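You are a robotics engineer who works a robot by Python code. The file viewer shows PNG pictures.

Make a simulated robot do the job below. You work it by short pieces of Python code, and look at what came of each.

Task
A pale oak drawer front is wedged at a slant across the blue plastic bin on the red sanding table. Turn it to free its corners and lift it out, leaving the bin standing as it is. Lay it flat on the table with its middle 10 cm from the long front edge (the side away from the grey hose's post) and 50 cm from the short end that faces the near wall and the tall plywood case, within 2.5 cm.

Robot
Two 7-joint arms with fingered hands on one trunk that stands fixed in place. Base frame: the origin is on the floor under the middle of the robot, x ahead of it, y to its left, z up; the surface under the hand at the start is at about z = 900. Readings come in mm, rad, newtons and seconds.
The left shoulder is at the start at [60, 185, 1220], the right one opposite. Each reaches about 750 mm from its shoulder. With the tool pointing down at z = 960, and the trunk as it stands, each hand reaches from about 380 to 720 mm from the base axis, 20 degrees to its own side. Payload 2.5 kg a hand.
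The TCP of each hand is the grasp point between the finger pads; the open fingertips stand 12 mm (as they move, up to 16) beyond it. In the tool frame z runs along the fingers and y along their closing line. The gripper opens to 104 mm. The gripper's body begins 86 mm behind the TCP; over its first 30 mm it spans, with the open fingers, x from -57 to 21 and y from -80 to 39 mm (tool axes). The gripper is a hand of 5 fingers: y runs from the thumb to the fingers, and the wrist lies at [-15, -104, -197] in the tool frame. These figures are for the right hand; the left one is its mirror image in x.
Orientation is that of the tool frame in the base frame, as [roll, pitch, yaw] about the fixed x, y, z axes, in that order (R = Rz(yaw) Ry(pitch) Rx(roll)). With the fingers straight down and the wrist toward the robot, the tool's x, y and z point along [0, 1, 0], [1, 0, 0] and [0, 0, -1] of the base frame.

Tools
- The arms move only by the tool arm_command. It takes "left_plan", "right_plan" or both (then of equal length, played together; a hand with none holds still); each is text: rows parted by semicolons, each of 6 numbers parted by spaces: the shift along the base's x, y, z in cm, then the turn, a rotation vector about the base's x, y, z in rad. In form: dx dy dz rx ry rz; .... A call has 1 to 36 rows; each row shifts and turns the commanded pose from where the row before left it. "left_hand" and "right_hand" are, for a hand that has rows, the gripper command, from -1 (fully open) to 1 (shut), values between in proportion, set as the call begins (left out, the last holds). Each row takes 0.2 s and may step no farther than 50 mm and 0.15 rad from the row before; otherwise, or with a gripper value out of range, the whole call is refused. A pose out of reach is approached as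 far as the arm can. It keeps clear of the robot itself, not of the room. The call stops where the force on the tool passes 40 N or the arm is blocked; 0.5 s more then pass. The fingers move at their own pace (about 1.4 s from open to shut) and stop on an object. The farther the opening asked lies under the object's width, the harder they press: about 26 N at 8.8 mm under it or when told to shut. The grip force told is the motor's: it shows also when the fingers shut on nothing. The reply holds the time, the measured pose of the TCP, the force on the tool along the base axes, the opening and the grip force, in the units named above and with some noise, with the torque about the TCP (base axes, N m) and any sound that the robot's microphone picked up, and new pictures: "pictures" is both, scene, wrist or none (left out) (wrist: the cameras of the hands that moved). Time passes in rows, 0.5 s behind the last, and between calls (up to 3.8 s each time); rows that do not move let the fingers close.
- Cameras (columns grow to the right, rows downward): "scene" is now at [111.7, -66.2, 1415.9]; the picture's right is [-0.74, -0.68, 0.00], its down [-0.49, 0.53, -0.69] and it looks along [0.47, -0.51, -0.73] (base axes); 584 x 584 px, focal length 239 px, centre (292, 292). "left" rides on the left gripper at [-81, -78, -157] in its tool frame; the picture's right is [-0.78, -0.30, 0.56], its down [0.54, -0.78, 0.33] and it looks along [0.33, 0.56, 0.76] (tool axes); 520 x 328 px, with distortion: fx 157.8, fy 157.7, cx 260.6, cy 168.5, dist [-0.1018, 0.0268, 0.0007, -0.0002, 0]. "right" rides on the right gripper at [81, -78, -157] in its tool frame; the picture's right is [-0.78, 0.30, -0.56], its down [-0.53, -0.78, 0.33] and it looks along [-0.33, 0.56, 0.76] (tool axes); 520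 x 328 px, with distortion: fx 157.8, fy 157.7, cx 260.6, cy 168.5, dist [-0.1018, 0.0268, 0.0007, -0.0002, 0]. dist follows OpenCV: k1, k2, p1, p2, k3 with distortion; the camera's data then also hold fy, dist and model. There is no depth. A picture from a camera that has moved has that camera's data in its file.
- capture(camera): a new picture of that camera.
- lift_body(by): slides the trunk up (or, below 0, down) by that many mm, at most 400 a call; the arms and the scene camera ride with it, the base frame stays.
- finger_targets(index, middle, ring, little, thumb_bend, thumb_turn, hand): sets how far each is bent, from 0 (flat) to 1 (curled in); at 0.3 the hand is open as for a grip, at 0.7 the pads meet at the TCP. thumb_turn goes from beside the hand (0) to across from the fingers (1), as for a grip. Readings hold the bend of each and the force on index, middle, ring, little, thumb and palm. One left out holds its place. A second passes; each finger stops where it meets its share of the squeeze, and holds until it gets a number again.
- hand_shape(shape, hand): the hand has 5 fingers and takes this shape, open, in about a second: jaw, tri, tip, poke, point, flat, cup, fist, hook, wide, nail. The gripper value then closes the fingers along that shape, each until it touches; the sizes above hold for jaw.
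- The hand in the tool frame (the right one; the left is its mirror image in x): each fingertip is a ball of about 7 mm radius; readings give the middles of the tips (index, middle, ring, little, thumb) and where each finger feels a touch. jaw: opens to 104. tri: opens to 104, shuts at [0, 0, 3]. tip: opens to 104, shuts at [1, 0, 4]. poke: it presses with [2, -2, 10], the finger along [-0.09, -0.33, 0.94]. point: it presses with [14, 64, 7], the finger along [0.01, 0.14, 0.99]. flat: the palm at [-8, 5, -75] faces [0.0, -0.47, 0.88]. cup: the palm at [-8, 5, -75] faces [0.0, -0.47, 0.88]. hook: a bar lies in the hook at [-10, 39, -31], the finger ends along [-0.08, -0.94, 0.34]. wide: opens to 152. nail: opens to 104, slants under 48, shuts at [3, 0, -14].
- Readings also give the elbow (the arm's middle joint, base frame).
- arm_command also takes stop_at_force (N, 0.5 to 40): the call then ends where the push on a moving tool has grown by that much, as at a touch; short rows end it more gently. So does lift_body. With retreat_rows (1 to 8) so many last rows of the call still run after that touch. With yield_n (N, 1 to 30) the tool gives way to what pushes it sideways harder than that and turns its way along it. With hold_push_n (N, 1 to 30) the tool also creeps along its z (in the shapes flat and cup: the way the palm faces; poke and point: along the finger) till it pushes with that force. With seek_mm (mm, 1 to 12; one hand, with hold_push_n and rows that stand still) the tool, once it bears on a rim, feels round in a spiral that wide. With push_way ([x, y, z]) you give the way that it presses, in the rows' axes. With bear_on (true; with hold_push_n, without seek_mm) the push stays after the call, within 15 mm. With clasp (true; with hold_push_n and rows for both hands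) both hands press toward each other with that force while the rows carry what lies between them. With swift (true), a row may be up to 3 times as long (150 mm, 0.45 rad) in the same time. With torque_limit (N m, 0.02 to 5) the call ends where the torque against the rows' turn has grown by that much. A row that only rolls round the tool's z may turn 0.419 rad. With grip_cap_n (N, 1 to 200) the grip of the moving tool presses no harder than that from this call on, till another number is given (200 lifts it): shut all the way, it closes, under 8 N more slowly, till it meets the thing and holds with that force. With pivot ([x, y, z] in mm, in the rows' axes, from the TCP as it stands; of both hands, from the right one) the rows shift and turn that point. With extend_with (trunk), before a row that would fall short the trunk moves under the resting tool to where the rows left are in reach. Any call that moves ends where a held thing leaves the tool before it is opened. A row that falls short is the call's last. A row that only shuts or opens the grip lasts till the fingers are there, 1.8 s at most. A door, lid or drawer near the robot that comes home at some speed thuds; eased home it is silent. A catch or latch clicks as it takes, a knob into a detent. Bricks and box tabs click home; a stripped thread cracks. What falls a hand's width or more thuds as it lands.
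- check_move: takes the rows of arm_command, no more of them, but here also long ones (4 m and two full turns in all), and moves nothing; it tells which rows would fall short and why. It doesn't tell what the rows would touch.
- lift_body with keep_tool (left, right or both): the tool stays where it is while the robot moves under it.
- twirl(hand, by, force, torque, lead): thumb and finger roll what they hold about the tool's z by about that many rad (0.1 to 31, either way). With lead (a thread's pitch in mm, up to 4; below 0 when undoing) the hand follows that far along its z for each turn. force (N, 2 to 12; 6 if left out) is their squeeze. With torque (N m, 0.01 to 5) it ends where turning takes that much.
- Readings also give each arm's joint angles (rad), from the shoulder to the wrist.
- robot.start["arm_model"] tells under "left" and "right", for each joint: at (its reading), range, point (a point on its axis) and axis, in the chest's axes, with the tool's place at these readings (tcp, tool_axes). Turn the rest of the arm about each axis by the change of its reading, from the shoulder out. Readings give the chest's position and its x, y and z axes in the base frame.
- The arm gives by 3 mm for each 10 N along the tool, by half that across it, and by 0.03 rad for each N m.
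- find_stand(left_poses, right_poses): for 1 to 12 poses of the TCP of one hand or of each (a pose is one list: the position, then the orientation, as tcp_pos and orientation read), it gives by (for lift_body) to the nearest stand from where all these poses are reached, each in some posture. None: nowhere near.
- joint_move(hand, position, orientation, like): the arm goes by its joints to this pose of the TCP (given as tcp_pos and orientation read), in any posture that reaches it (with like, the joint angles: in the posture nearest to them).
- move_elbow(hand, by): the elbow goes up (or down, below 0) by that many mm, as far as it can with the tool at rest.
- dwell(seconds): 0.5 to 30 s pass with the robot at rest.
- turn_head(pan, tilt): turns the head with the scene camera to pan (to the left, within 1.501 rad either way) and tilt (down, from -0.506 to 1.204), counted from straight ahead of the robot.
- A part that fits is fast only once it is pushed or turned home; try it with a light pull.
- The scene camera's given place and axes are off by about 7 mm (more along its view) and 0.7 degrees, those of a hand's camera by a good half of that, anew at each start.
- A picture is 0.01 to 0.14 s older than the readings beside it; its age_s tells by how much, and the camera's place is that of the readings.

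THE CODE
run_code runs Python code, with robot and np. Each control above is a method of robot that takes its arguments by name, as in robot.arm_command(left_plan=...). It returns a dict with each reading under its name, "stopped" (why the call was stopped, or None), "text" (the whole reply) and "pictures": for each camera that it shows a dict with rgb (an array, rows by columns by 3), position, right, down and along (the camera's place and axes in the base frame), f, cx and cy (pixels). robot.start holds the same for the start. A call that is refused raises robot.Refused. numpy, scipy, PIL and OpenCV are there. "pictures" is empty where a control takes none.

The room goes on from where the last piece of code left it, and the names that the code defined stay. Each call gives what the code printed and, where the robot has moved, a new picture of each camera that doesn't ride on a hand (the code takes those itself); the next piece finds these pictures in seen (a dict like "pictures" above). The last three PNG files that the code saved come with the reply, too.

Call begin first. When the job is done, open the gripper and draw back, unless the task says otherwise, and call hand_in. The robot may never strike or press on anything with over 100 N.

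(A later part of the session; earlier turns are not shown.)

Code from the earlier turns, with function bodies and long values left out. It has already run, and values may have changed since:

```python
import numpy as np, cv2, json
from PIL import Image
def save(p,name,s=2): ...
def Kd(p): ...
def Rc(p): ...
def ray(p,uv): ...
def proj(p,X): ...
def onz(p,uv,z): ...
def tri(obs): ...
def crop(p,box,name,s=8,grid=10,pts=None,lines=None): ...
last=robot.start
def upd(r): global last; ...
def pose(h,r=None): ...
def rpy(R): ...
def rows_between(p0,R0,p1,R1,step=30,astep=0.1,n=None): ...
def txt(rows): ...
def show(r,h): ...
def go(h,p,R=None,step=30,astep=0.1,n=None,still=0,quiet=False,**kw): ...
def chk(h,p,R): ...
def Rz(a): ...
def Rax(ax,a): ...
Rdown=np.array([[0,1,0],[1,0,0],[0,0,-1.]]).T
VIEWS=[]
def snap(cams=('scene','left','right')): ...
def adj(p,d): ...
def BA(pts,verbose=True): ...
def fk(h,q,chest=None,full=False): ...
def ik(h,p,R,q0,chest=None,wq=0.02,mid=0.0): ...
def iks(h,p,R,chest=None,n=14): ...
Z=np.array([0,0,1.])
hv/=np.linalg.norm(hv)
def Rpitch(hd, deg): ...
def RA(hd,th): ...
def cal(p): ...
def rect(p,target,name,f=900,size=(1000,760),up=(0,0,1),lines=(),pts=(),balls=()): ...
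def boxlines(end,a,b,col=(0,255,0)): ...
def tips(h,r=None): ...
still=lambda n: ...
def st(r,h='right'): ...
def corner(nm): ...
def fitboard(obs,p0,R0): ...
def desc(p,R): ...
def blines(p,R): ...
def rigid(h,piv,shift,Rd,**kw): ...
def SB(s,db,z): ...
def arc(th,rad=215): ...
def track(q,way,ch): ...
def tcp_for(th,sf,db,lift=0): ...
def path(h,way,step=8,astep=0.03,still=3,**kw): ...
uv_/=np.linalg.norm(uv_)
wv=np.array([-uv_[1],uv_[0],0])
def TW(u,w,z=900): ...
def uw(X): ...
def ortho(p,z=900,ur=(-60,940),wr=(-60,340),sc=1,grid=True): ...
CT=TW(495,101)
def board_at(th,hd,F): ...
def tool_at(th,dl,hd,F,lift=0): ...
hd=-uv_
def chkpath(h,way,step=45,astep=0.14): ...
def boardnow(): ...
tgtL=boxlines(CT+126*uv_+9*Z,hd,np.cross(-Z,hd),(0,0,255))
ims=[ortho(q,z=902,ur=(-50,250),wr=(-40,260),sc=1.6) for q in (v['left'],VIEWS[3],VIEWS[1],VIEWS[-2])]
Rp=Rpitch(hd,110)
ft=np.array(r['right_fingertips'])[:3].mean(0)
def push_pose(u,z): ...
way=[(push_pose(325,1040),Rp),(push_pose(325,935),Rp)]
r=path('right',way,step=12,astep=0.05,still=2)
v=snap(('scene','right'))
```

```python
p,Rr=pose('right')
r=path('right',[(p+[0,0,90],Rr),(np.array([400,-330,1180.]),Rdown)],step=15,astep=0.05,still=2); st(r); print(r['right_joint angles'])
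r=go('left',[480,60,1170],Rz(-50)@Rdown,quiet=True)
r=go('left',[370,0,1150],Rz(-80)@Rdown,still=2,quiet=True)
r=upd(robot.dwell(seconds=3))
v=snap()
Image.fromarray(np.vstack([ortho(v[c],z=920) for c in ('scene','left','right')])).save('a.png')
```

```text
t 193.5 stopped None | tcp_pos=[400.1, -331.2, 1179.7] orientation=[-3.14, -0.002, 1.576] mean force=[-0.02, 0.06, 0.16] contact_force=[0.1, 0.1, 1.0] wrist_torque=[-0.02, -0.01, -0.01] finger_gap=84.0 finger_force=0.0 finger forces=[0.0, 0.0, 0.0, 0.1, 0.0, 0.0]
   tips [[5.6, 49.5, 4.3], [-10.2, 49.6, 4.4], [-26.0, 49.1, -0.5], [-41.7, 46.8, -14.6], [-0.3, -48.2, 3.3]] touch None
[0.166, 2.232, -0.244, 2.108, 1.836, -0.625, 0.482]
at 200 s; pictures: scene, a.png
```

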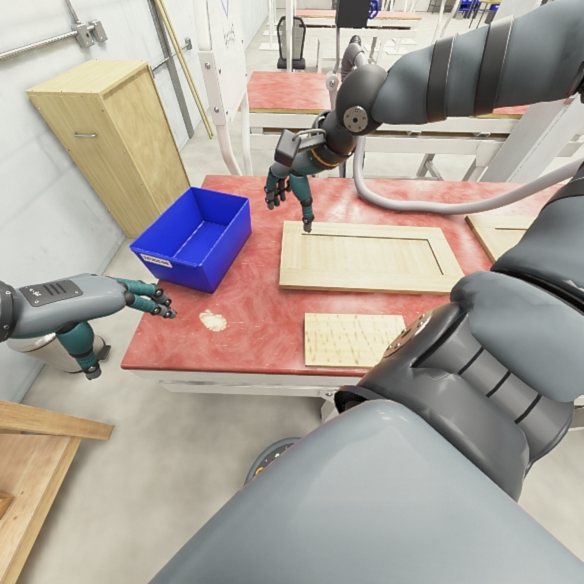

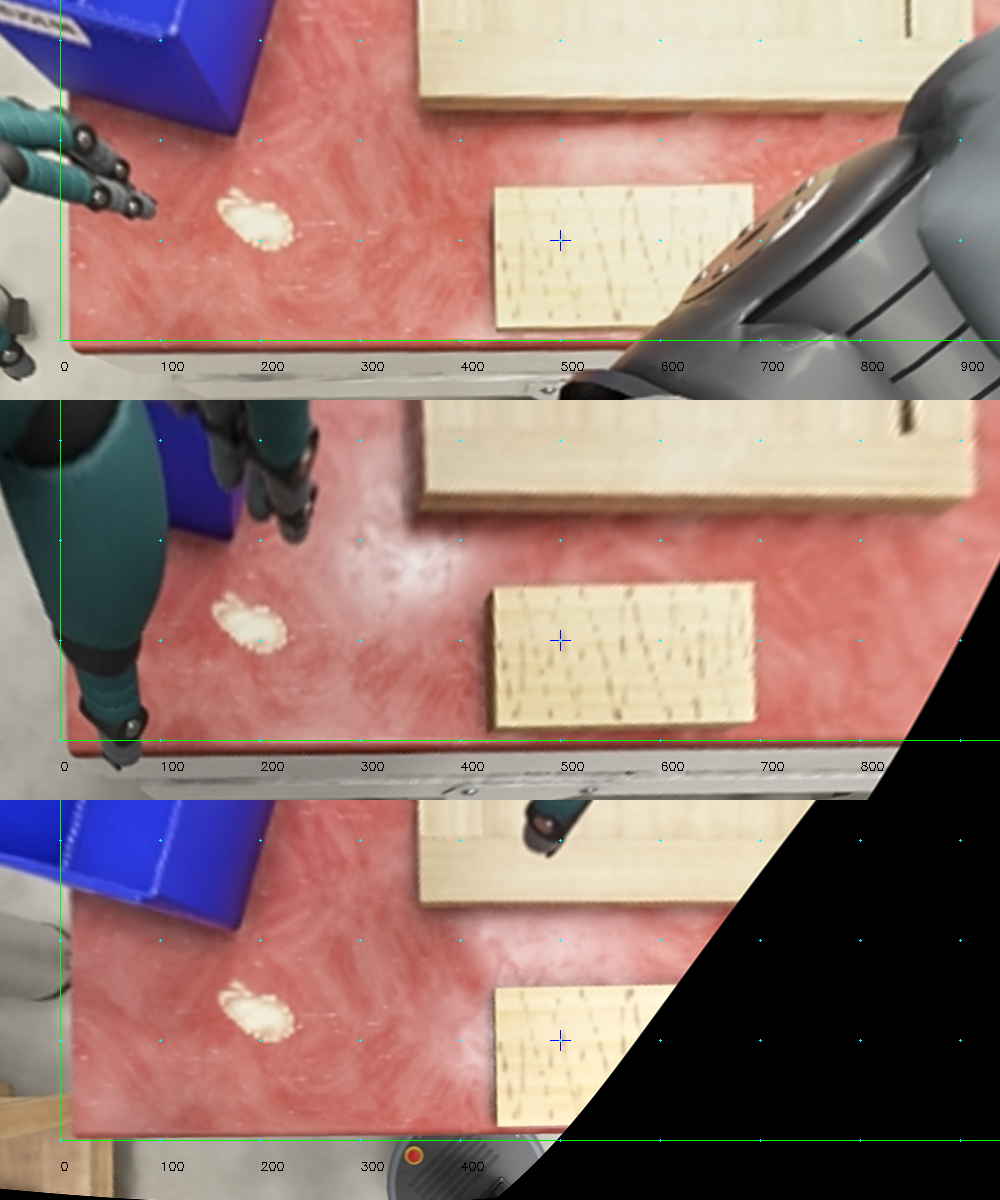

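```python
def measure(p,z=920):
    im=ortho(p,z=z,ur=(280,860),wr=(-40,222),sc=2,grid=False).astype(float)
    m=((im[...,1]/(im[...,0]+1)>0.84)&(im[...,2]/(im[...,1]+1)<0.88)&(im[...,0]>150)).astype(np.uint8)
    m=cv2.morphologyEx(m,cv2.MORPH_CLOSE,np.ones((9,9),np.uint8)); m=cv2.morphologyEx(m,cv2.MORPH_OPEN,np.ones((9,9),np.uint8))
    c=max(cv2.findContours(m,cv2.RETR_EXTERNAL,cv2.CHAIN_APPROX_NONE)[0],key=cv2.contourArea)
    (x,y),(a,b),an=cv2.minAreaRect(c)
    if a<b: a,b,an=b,a,an-90
    return np.array([280+x/2,222-y/2,a/2,b/2,-((an+90)%180-90)]).round(1)
print(measure(v['left']))
for i in range(3):
    r=upd(robot.dwell(seconds=2)); q=snap(('left',))['left']; print(r['time_s'],measure(q))
Image.fromarray(ortho(q,z=920)).save('a.png')
```

```text
[563.4  85.1 258.4 140.7   1. ]
201.8 [563.4  85.1 258.3 140.6   1. ]
203.8 [563.6  84.9 258.2 140.3   1. ]
205.8 [563.5  84.9 258.  140.9   0.9]
at 206 s; pictures: scene, a.png
```

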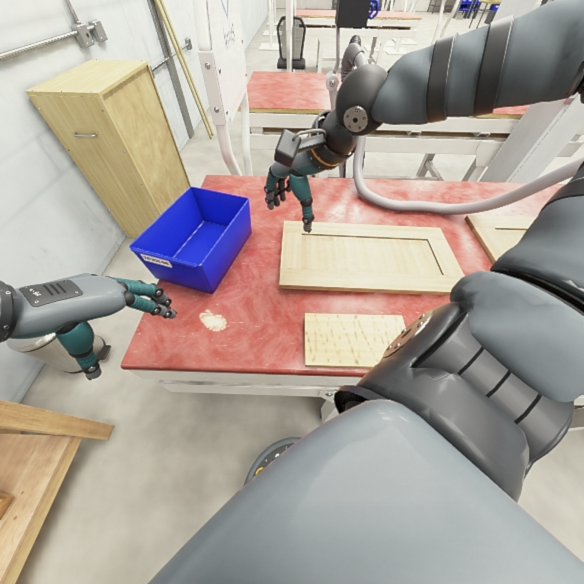

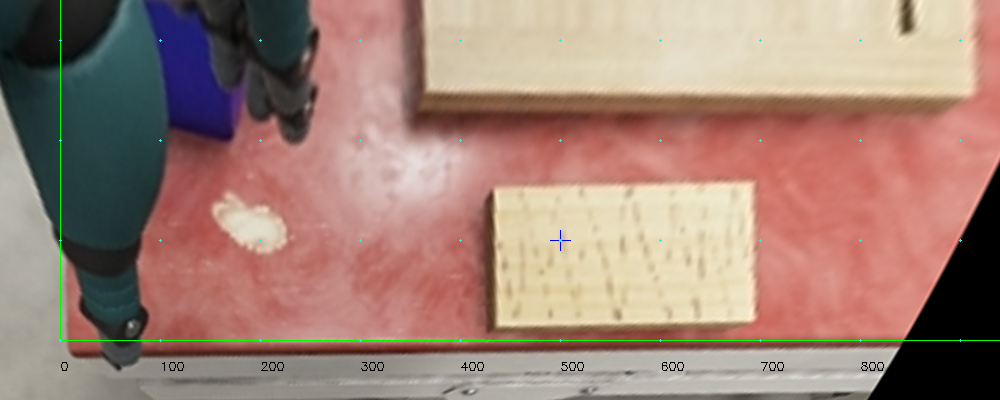

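```python
m=measure(q); goal=np.array([497,101.]); d=goal-m[:2]; dn=d/np.linalg.norm(d)
cw=m[1]-dn[1]/abs(dn[0])*129; cu=m[0]+129+0.5; print(d,cu,cw)
tt=np.array(last['right_fingertips'])[4]
for pit,hdg in ((62,hd),(70,hd),(65,Rz(-13)@hd)):
    Rp=Rpitch(hdg,pit)
    tp=lambda s,z:TW(cu+7.5+dn[0]*s,cw+dn[1]*s,z)-Rp@tt
    way=[(TW(560,130,1130),Rpitch(hv,80)),(tp(-20,1010),Rp),(tp(-20,913),Rp),(tp(np.linalg.norm(d),913),Rp)]
    print(pit,uw(tp(-20,913)+Rp@[-15,-104,-197]),chkpath('right',way))
```

```text
[-66.5  16.1] 693.0 53.6684210526316
5 9 12 14 62 [ 863.242   63.662 1063.658] every row is in reach
right fingertips at the last pose, as now bent (base frame): [[178.0, -330.0, 958.0], [190.0, -342.0, 958.0], [200.0, -355.0, 962.0], [204.0, -372.0, 974.0], [121.0, -395.0, 913.0]]
5 9 12 14 70 [ 840.88    63.662 1082.136] every row is in reach
right fingertips at the last pose, as now bent (base frame): [[182.0, -327.0, 946.0], [194.0, -339.0, 946.0], [205.0, -351.0, 950.0], [210.0, -367.0, 963.0], [121.0, -396.0, 913.0]]
5 9 12 14 65 [ 855.002   32.867 1070.951] right hand would fall short: row 8, 9 (row 8: joint 2, 5 at its end (1 is at the shoulder); short by 43.0 mm and 0.07 rad; another posture of the arm reaches the last pose; with extend_with the robot looks for a place from which the rows are in reach)
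right fingertips at the last pose, as now bent (base frame): [[194.0, -344.0, 954.0], [203.0, -358.0, 954.0], [210.0, -373.0, 957.0], [210.0, -390.0, 970.0], [121.0, -395.0, 913.0]]
at 206 s; pictures: scene
```

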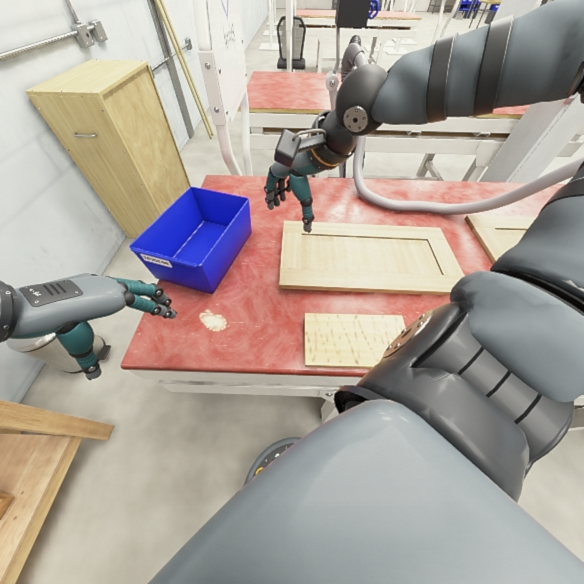

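```python
Rp=Rpitch(hd,70)
tp=lambda s,z:TW(cu+7.5+dn[0]*s,cw+dn[1]*s,z)-Rp@tt
r=path('right',[(TW(560,130,1130),Rpitch(hv,80))],step=12,astep=0.04,still=0); st(r); print(r['right_joint angles'])
r=path('right',[(tp(-20,1010),Rp),(tp(-20,945),Rp)],step=10,astep=0.04,still=3); st(r); print(r['right_joint angles'],r['right_elbow'])
print(np.array([uw(t) for t in tips('right')]))
v=snap(); print(measure(v['left']))
ql=rect(v['left'],TW(600,90,940),'a.png',f=1000,lines=tgtL,balls=tips('right'))
qr=rect(v['right'],pose('right')[0]+10*hd-30*Z,'b.png',f=550,balls=tips('right'))
```

```text
t 209.7 stopped None | tcp_pos=[215.8, -385.9, 1130.3] orientation=[2.965, 0.003, 2.107] mean force=None contact_force=[-0.1, 0.1, 0.3] wrist_torque=[-0.01, -0.02, 0.0] finger_gap=84.0 finger_force=0.1 finger forces=[0.1, 0.1, 0.1, 0.0, 0.0, 0.1]
   tips [[5.6, 49.5, 4.3], [-10.2, 49.6, 4.4], [-26.0, 49.1, -0.5], [-41.7, 46.8, -14.6], [-0.3, -48.2, 3.3]] touch None
[1.398, 2.456, -1.477, 2.147, 2.384, -0.993, -1.094]
t 215.4 stopped None | tcp_pos=[77.3, -410.7, 963.8] orientation=[2.797, -0.003, 2.353] mean force=[-0.04, -0.21, -0.33] contact_force=[-0.9, -0.2, 0.2] wrist_torque=[0.0, 0.0, 0.0] finger_gap=84.0 finger_force=0.0 finger forces=[0.0, 0.1, 0.1, 0.0, 0.0, 0.0]
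   tips [[5.6, 49.5, 4.3], [-10.2, 49.6, 4.4], [-26.0, 49.1, -0.5], [-41.7, 46.8, -14.6], [-0.3, -48.2, 3.3]] touch None
[1.648, 2.489, -2.239, 1.55, 2.541, -1.325, -2.157] [-143.7, -361.7, 1266.6]
[[628.354  44.091 976.491]
 [628.143  59.89  976.384]
 [630.185  75.714 980.779]
 [637.03   91.488 993.226]
 [720.617  50.383 944.411]]
[562.7  83.7 259.7 140.7   1. ]
at 215 s; pictures: scene, a.png, b.png
```

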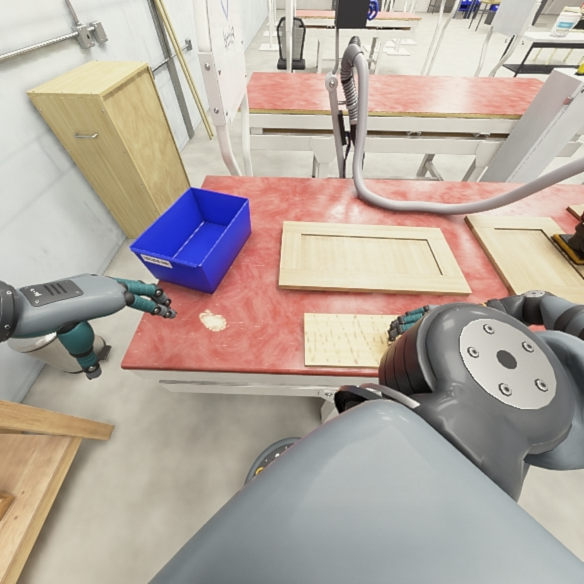

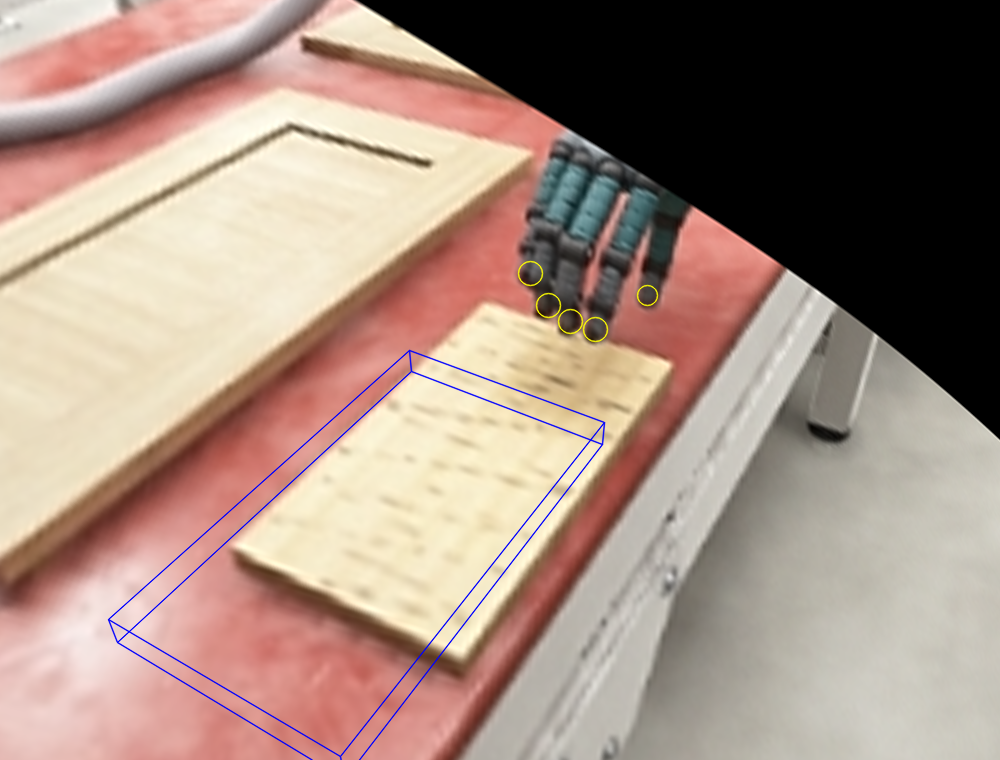

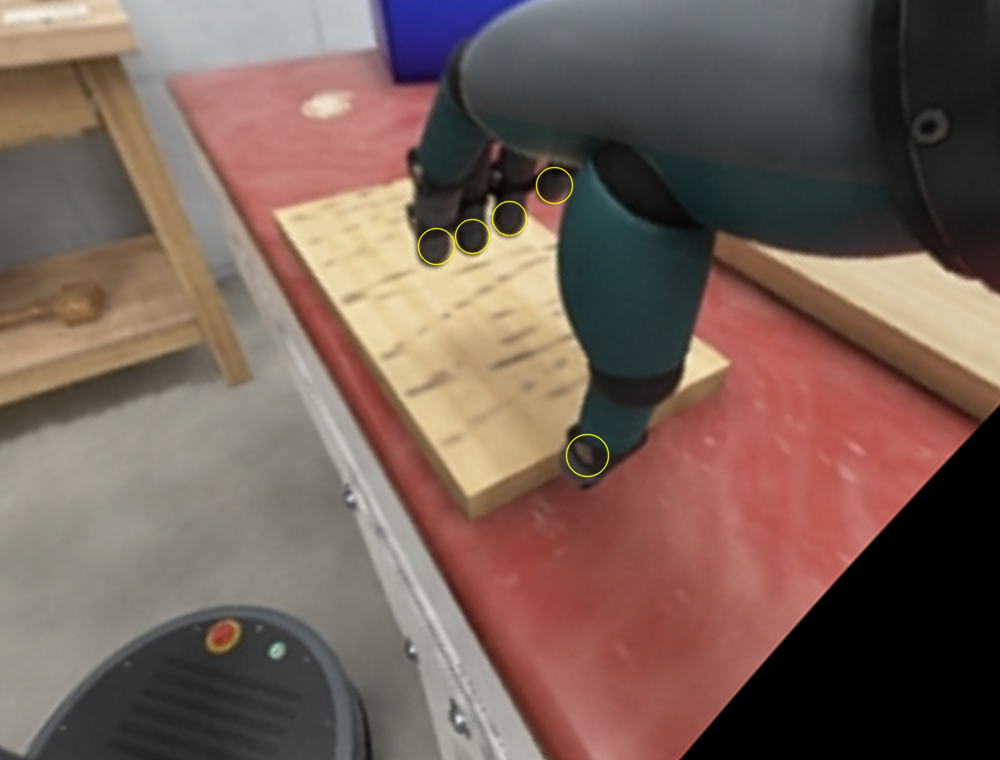

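```python
r=go('right',tp(-18,914),Rp,step=3,still=2,stop_at_force=3,quiet=True); st(r); print(uw(tips('right')[4]))
if not r['stopped']:
    r=go('right',tp(40,914),Rp,step=3,still=3,stop_at_force=10,quiet=True); st(r); print(uw(tips('right')[4]))
v=snap(); print(measure(v['left']))
Image.fromarray(np.vstack([ortho(v[c],z=920) for c in ('scene','left')])).save('a.png')
qr=rect(v['right'],pose('right')[0]+10*hd-30*Z,'b.png',f=550,balls=tips('right'))
```

```text
t 218.8 stopped None | tcp_pos=[80.1, -407.9, 934.7] orientation=[2.789, 0.002, 2.346] mean force=[0.01, 0.07, -0.06] contact_force=[0.4, 0.0, -1.0] wrist_torque=[0.02, -0.02, -0.03] finger_gap=84.0 finger_force=0.0 finger forces=[0.1, 0.0, 0.0, 0.0, 0.0, 0.0]
   tips [[5.6, 49.5, 4.3], [-10.2, 49.6, 4.4], [-26.0, 49.1, -0.5], [-41.7, 46.8, -14.6], [-0.3, -48.2, 3.3]] touch None
[716.503  50.137 914.959]
t 223.4 stopped None | tcp_pos=[126.2, -378.4, 932.9] orientation=[2.792, -0.001, 2.348] mean force=[-2.3, -1.88, 0.37] contact_force=[-1.6, -1.4, 0.1] wrist_torque=[-0.05, 0.01, -0.02] finger_gap=82.6 finger_force=0.0 finger forces=[0.1, 0.0, 0.0, 0.1, 2.4, 0.0]
   tips [[5.6, 49.5, 4.3], [-10.2, 49.6, 4.4], [-26.0, 49.1, -0.5], [-41.7, 46.8, -14.6], [-1.0, -49.6, 2.1]] touch [None, None, None, None, [0.0, -43.3, 5.4]]
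[664.732  62.152 913.937]
[523.2  92.  257.5 140.   -0. ]
at 223 s; pictures: scene, a.png, b.png
```

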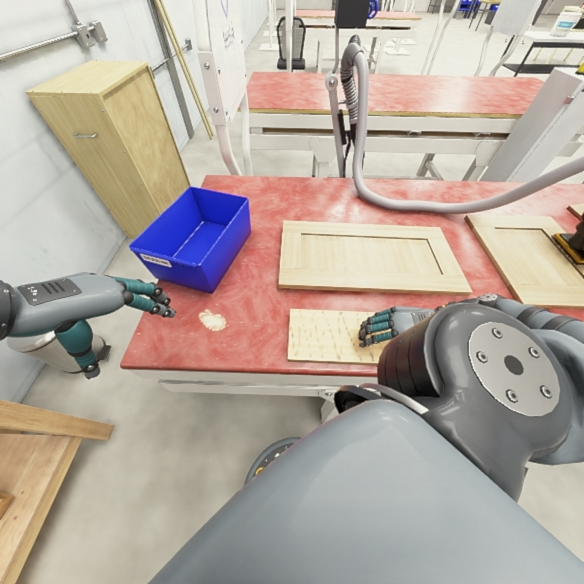

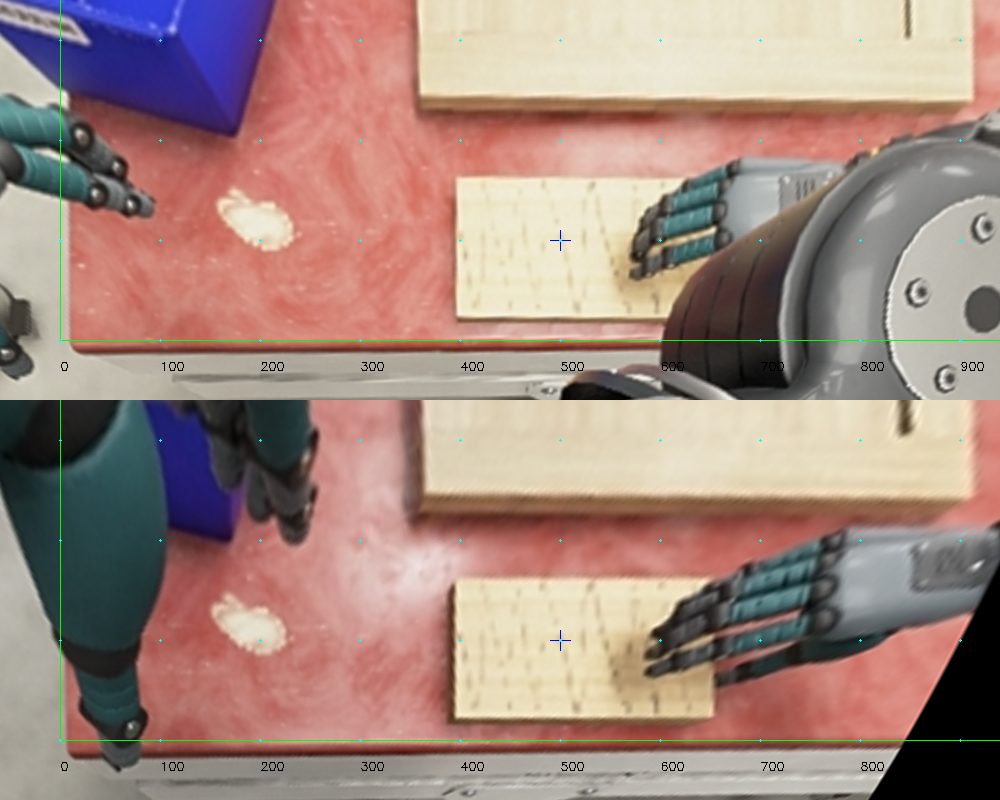

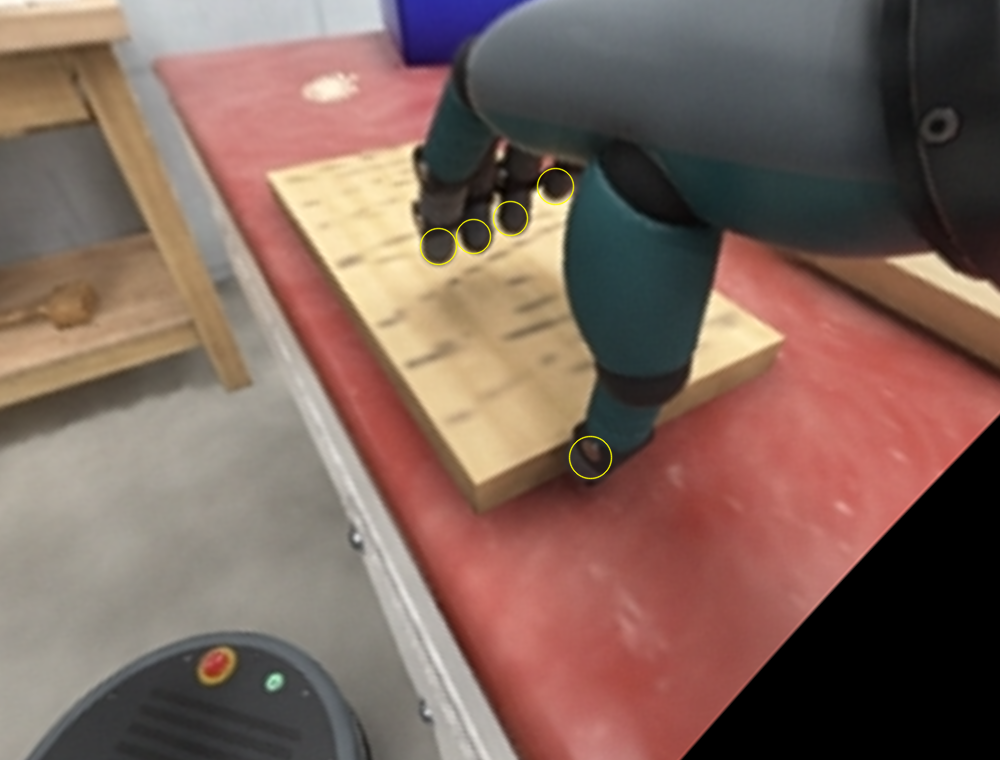

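```python
dd=-27.5*uv_+9.5*wv
r=upd(robot.arm_command(right_plan=txt([np.r_[dd/100,0,0,0]]*10+[np.zeros(6)]*3),stop_at_force=10)); st(r)
p,Rr=pose('right')
r=path('right',[(p+10*uv_+4*Z,Rr),(p+10*uv_+100*Z,Rr)],step=8,still=1); st(r)
w2=[(TW(560,130,1130),Rpitch(hv,80)),(np.array([390,-340,1180.]),Rz(-8)@Rdown)]
r=path('right',w2,step=20,astep=0.06,still=2,right_hand=-1); st(r); print(r['right_joint angles'])
v=snap(); print([measure(v[c]) for c in v])
Image.fromarray(np.vstack([ortho(v[c],z=920) for c in ('scene','left','right')])).save('a.png')
```

```text
t 226.2 stopped None | tcp_pos=[152.4, -365.5, 932.0] orientation=[2.79, -0.002, 2.347] mean force=[-2.17, -1.6, 1.0] contact_force=[-2.2, -1.8, 0.3] wrist_torque=[-0.05, 0.04, -0.01] finger_gap=84.7 finger_force=0.0 finger forces=[0.1, 0.0, 0.0, 0.0, 2.9, 0.0]
   tips [[5.6, 49.5, 4.3], [-10.2, 49.6, 4.4], [-26.0, 49.1, -0.5], [-41.7, 46.8, -14.6], [-0.1, -50.2, 2.8]] touch [None, None, None, None, [0.2, -43.6, 5.0]]
t 229.4 stopped None | tcp_pos=[145.6, -374.2, 1032.3] orientation=[2.792, 0.0, 2.347] mean force=None contact_force=[-0.4, -0.9, -0.3] wrist_torque=[0.0, 0.01, 0.0] finger_gap=84.5 finger_force=0.1 finger forces=[0.0, 0.0, 0.0, 0.1, 0.0, 0.0]
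   tips [[5.6, 49.5, 4.3], [-10.2, 49.6, 4.4], [-26.0, 49.1, -0.5], [-41.7, 46.8, -14.6], [-0.1, -50.2, 2.8]] touch None
t 234.1 stopped None | tcp_pos=[391.7, -337.9, 1181.9] orientation=[3.141, -0.001, 1.435] mean force=[0.29, 0.12, -0.06] contact_force=[0.5, 0.1, -0.6] wrist_torque=[0.01, -0.01, 0.03] finger_gap=95.6 finger_force=0.1 finger forces=[0.0, 0.0, 0.1, 0.0, 0.1, 0.0]
   tips [[5.7, 58.6, 3.1], [-11.6, 59.4, 3.9], [-27.7, 60.3, 0.1], [-42.9, 56.5, -19.8], [-0.8, -59.4, 0.6]] touch None
[0.147, 2.382, -0.298, 2.157, 1.819, -0.532, 0.677]
[array([493.3,  99.3, 247.7, 142.3,  -0.3]), array([496.8,  98.5, 257.5, 141. ,  -0. ]), array([442.8, 100.2, 148.5, 138.5,  -0. ])]
at 235 s; pictures: scene, a.png
```

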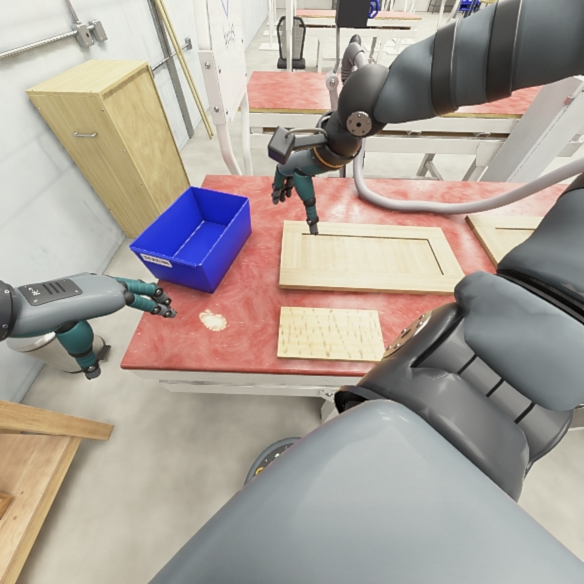

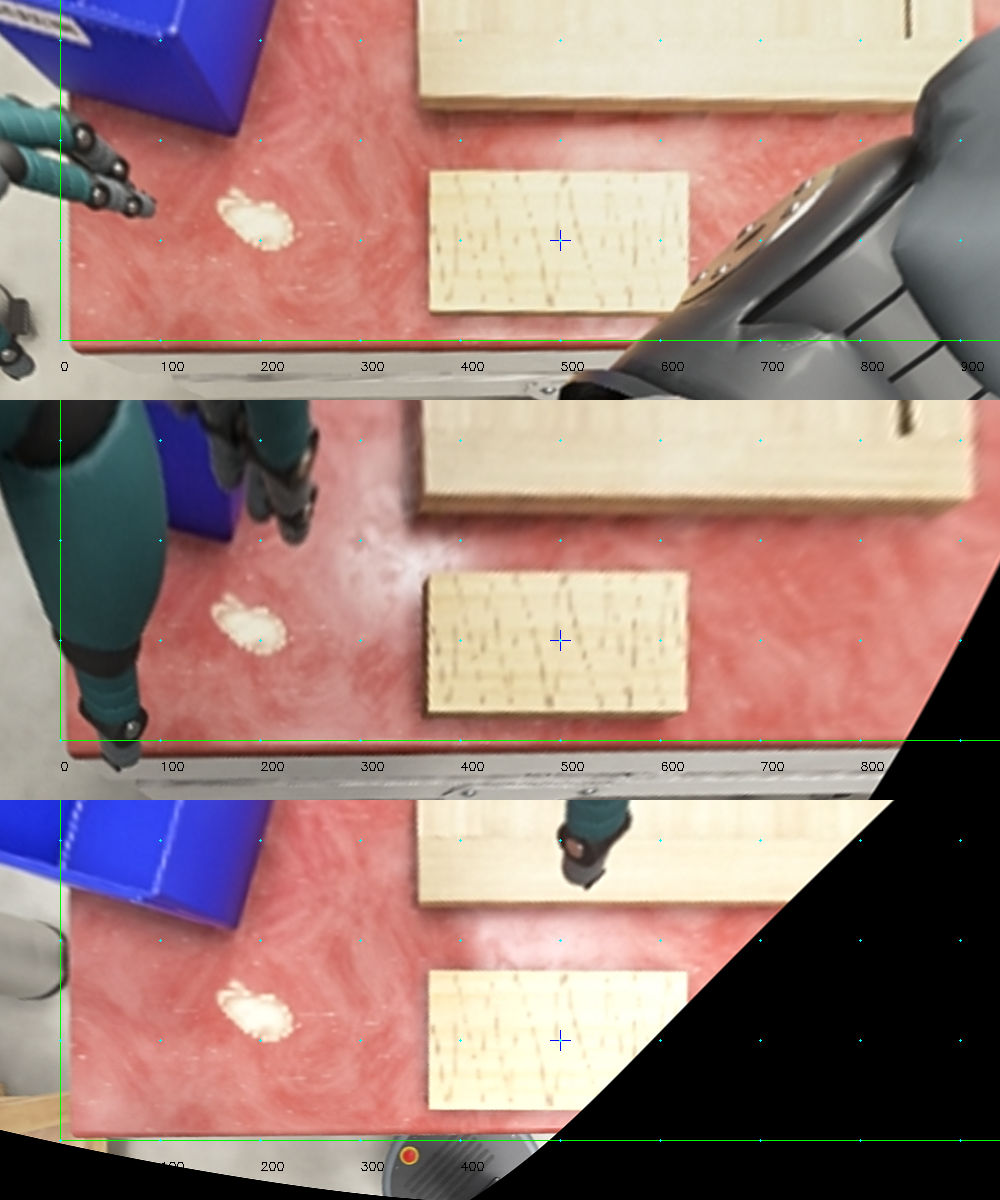

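```python
for i in range(2):
    r=upd(robot.dwell(seconds=20)); q=snap(('left',))['left']; print(r['time_s'],measure(q),r['stopped'])
r=upd(robot.turn_head(pan=-0.827,tilt=0.808))
v=snap()
Image.fromarray(np.hstack([ortho(q,z=1036,ur=(-150,300),wr=(130,580),sc=1.2) for q in (VIEWS[0],v['scene'])])).save('a.png')
Image.fromarray(np.vstack([ortho(v[c],z=920) for c in ('scene','left')])).save('b.png')
print(r['left_finger_gap'],r['right_finger_gap'],r['left_tcp_pos'],r['right_tcp_pos'])
```

```text
257.1 [496.8  98.2 257.1 140.7  -0.3] None
277.8 [496.9  98.3 257.7 140.7  -0.3] None
104.0 95.6 [370.9, 0.2, 1150.4] [391.5, -337.9, 1182.0]
at 281 s; pictures: scene, a.png, b.png
```

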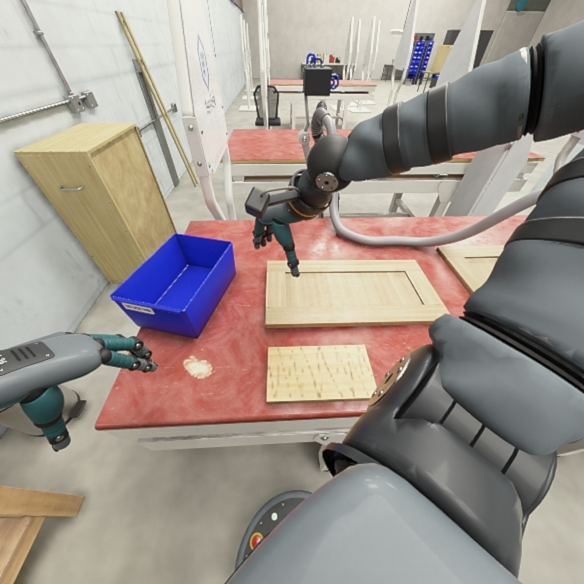

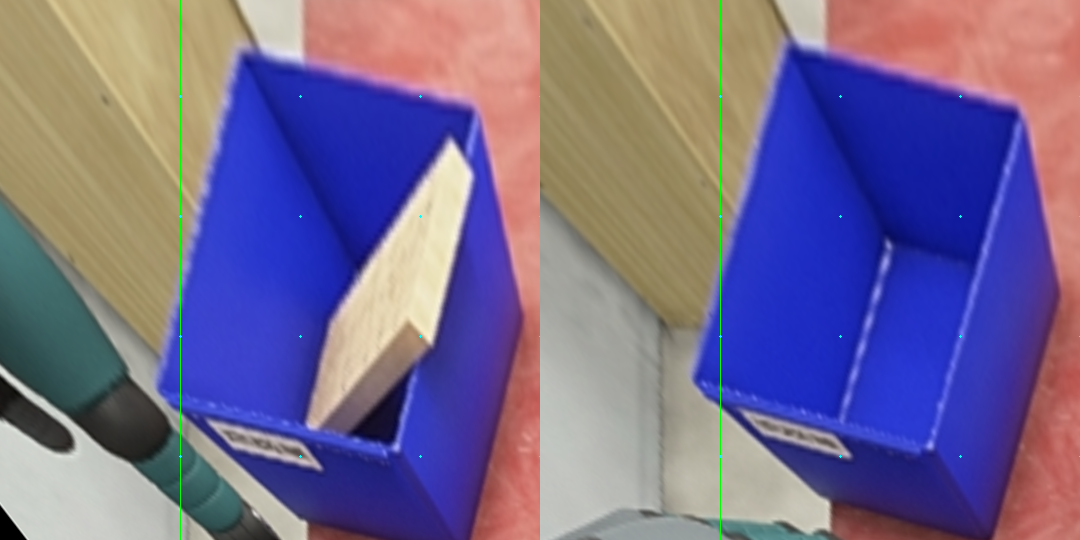

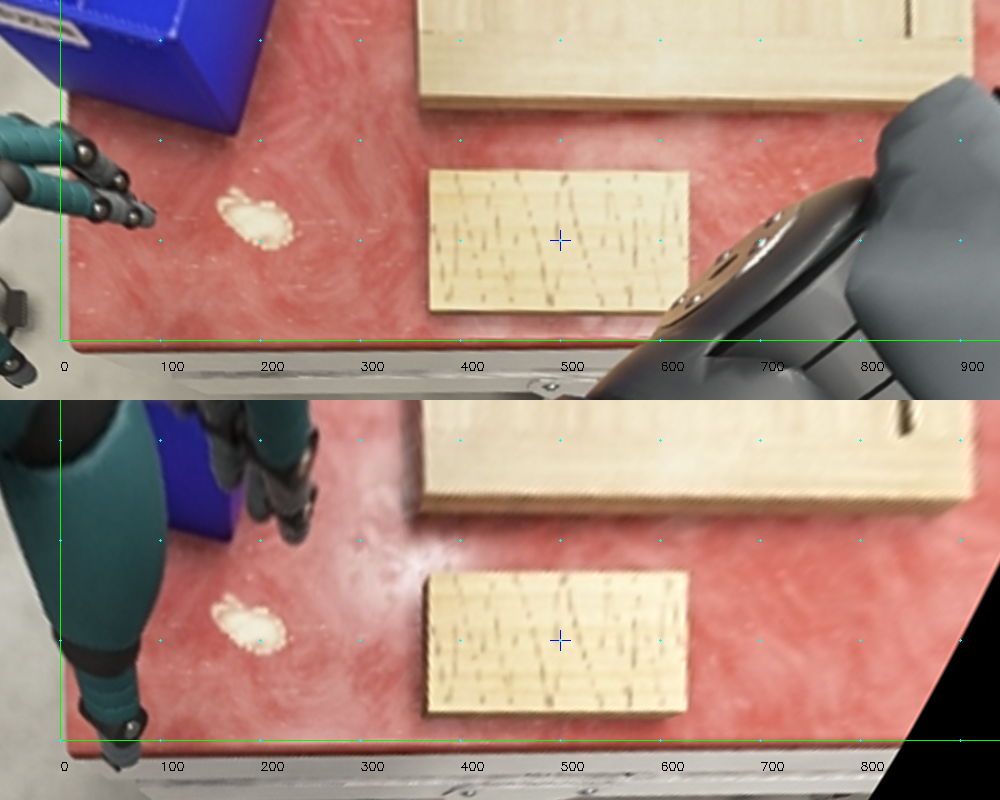

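Request:
hand_in()

```text
Handed in.
```

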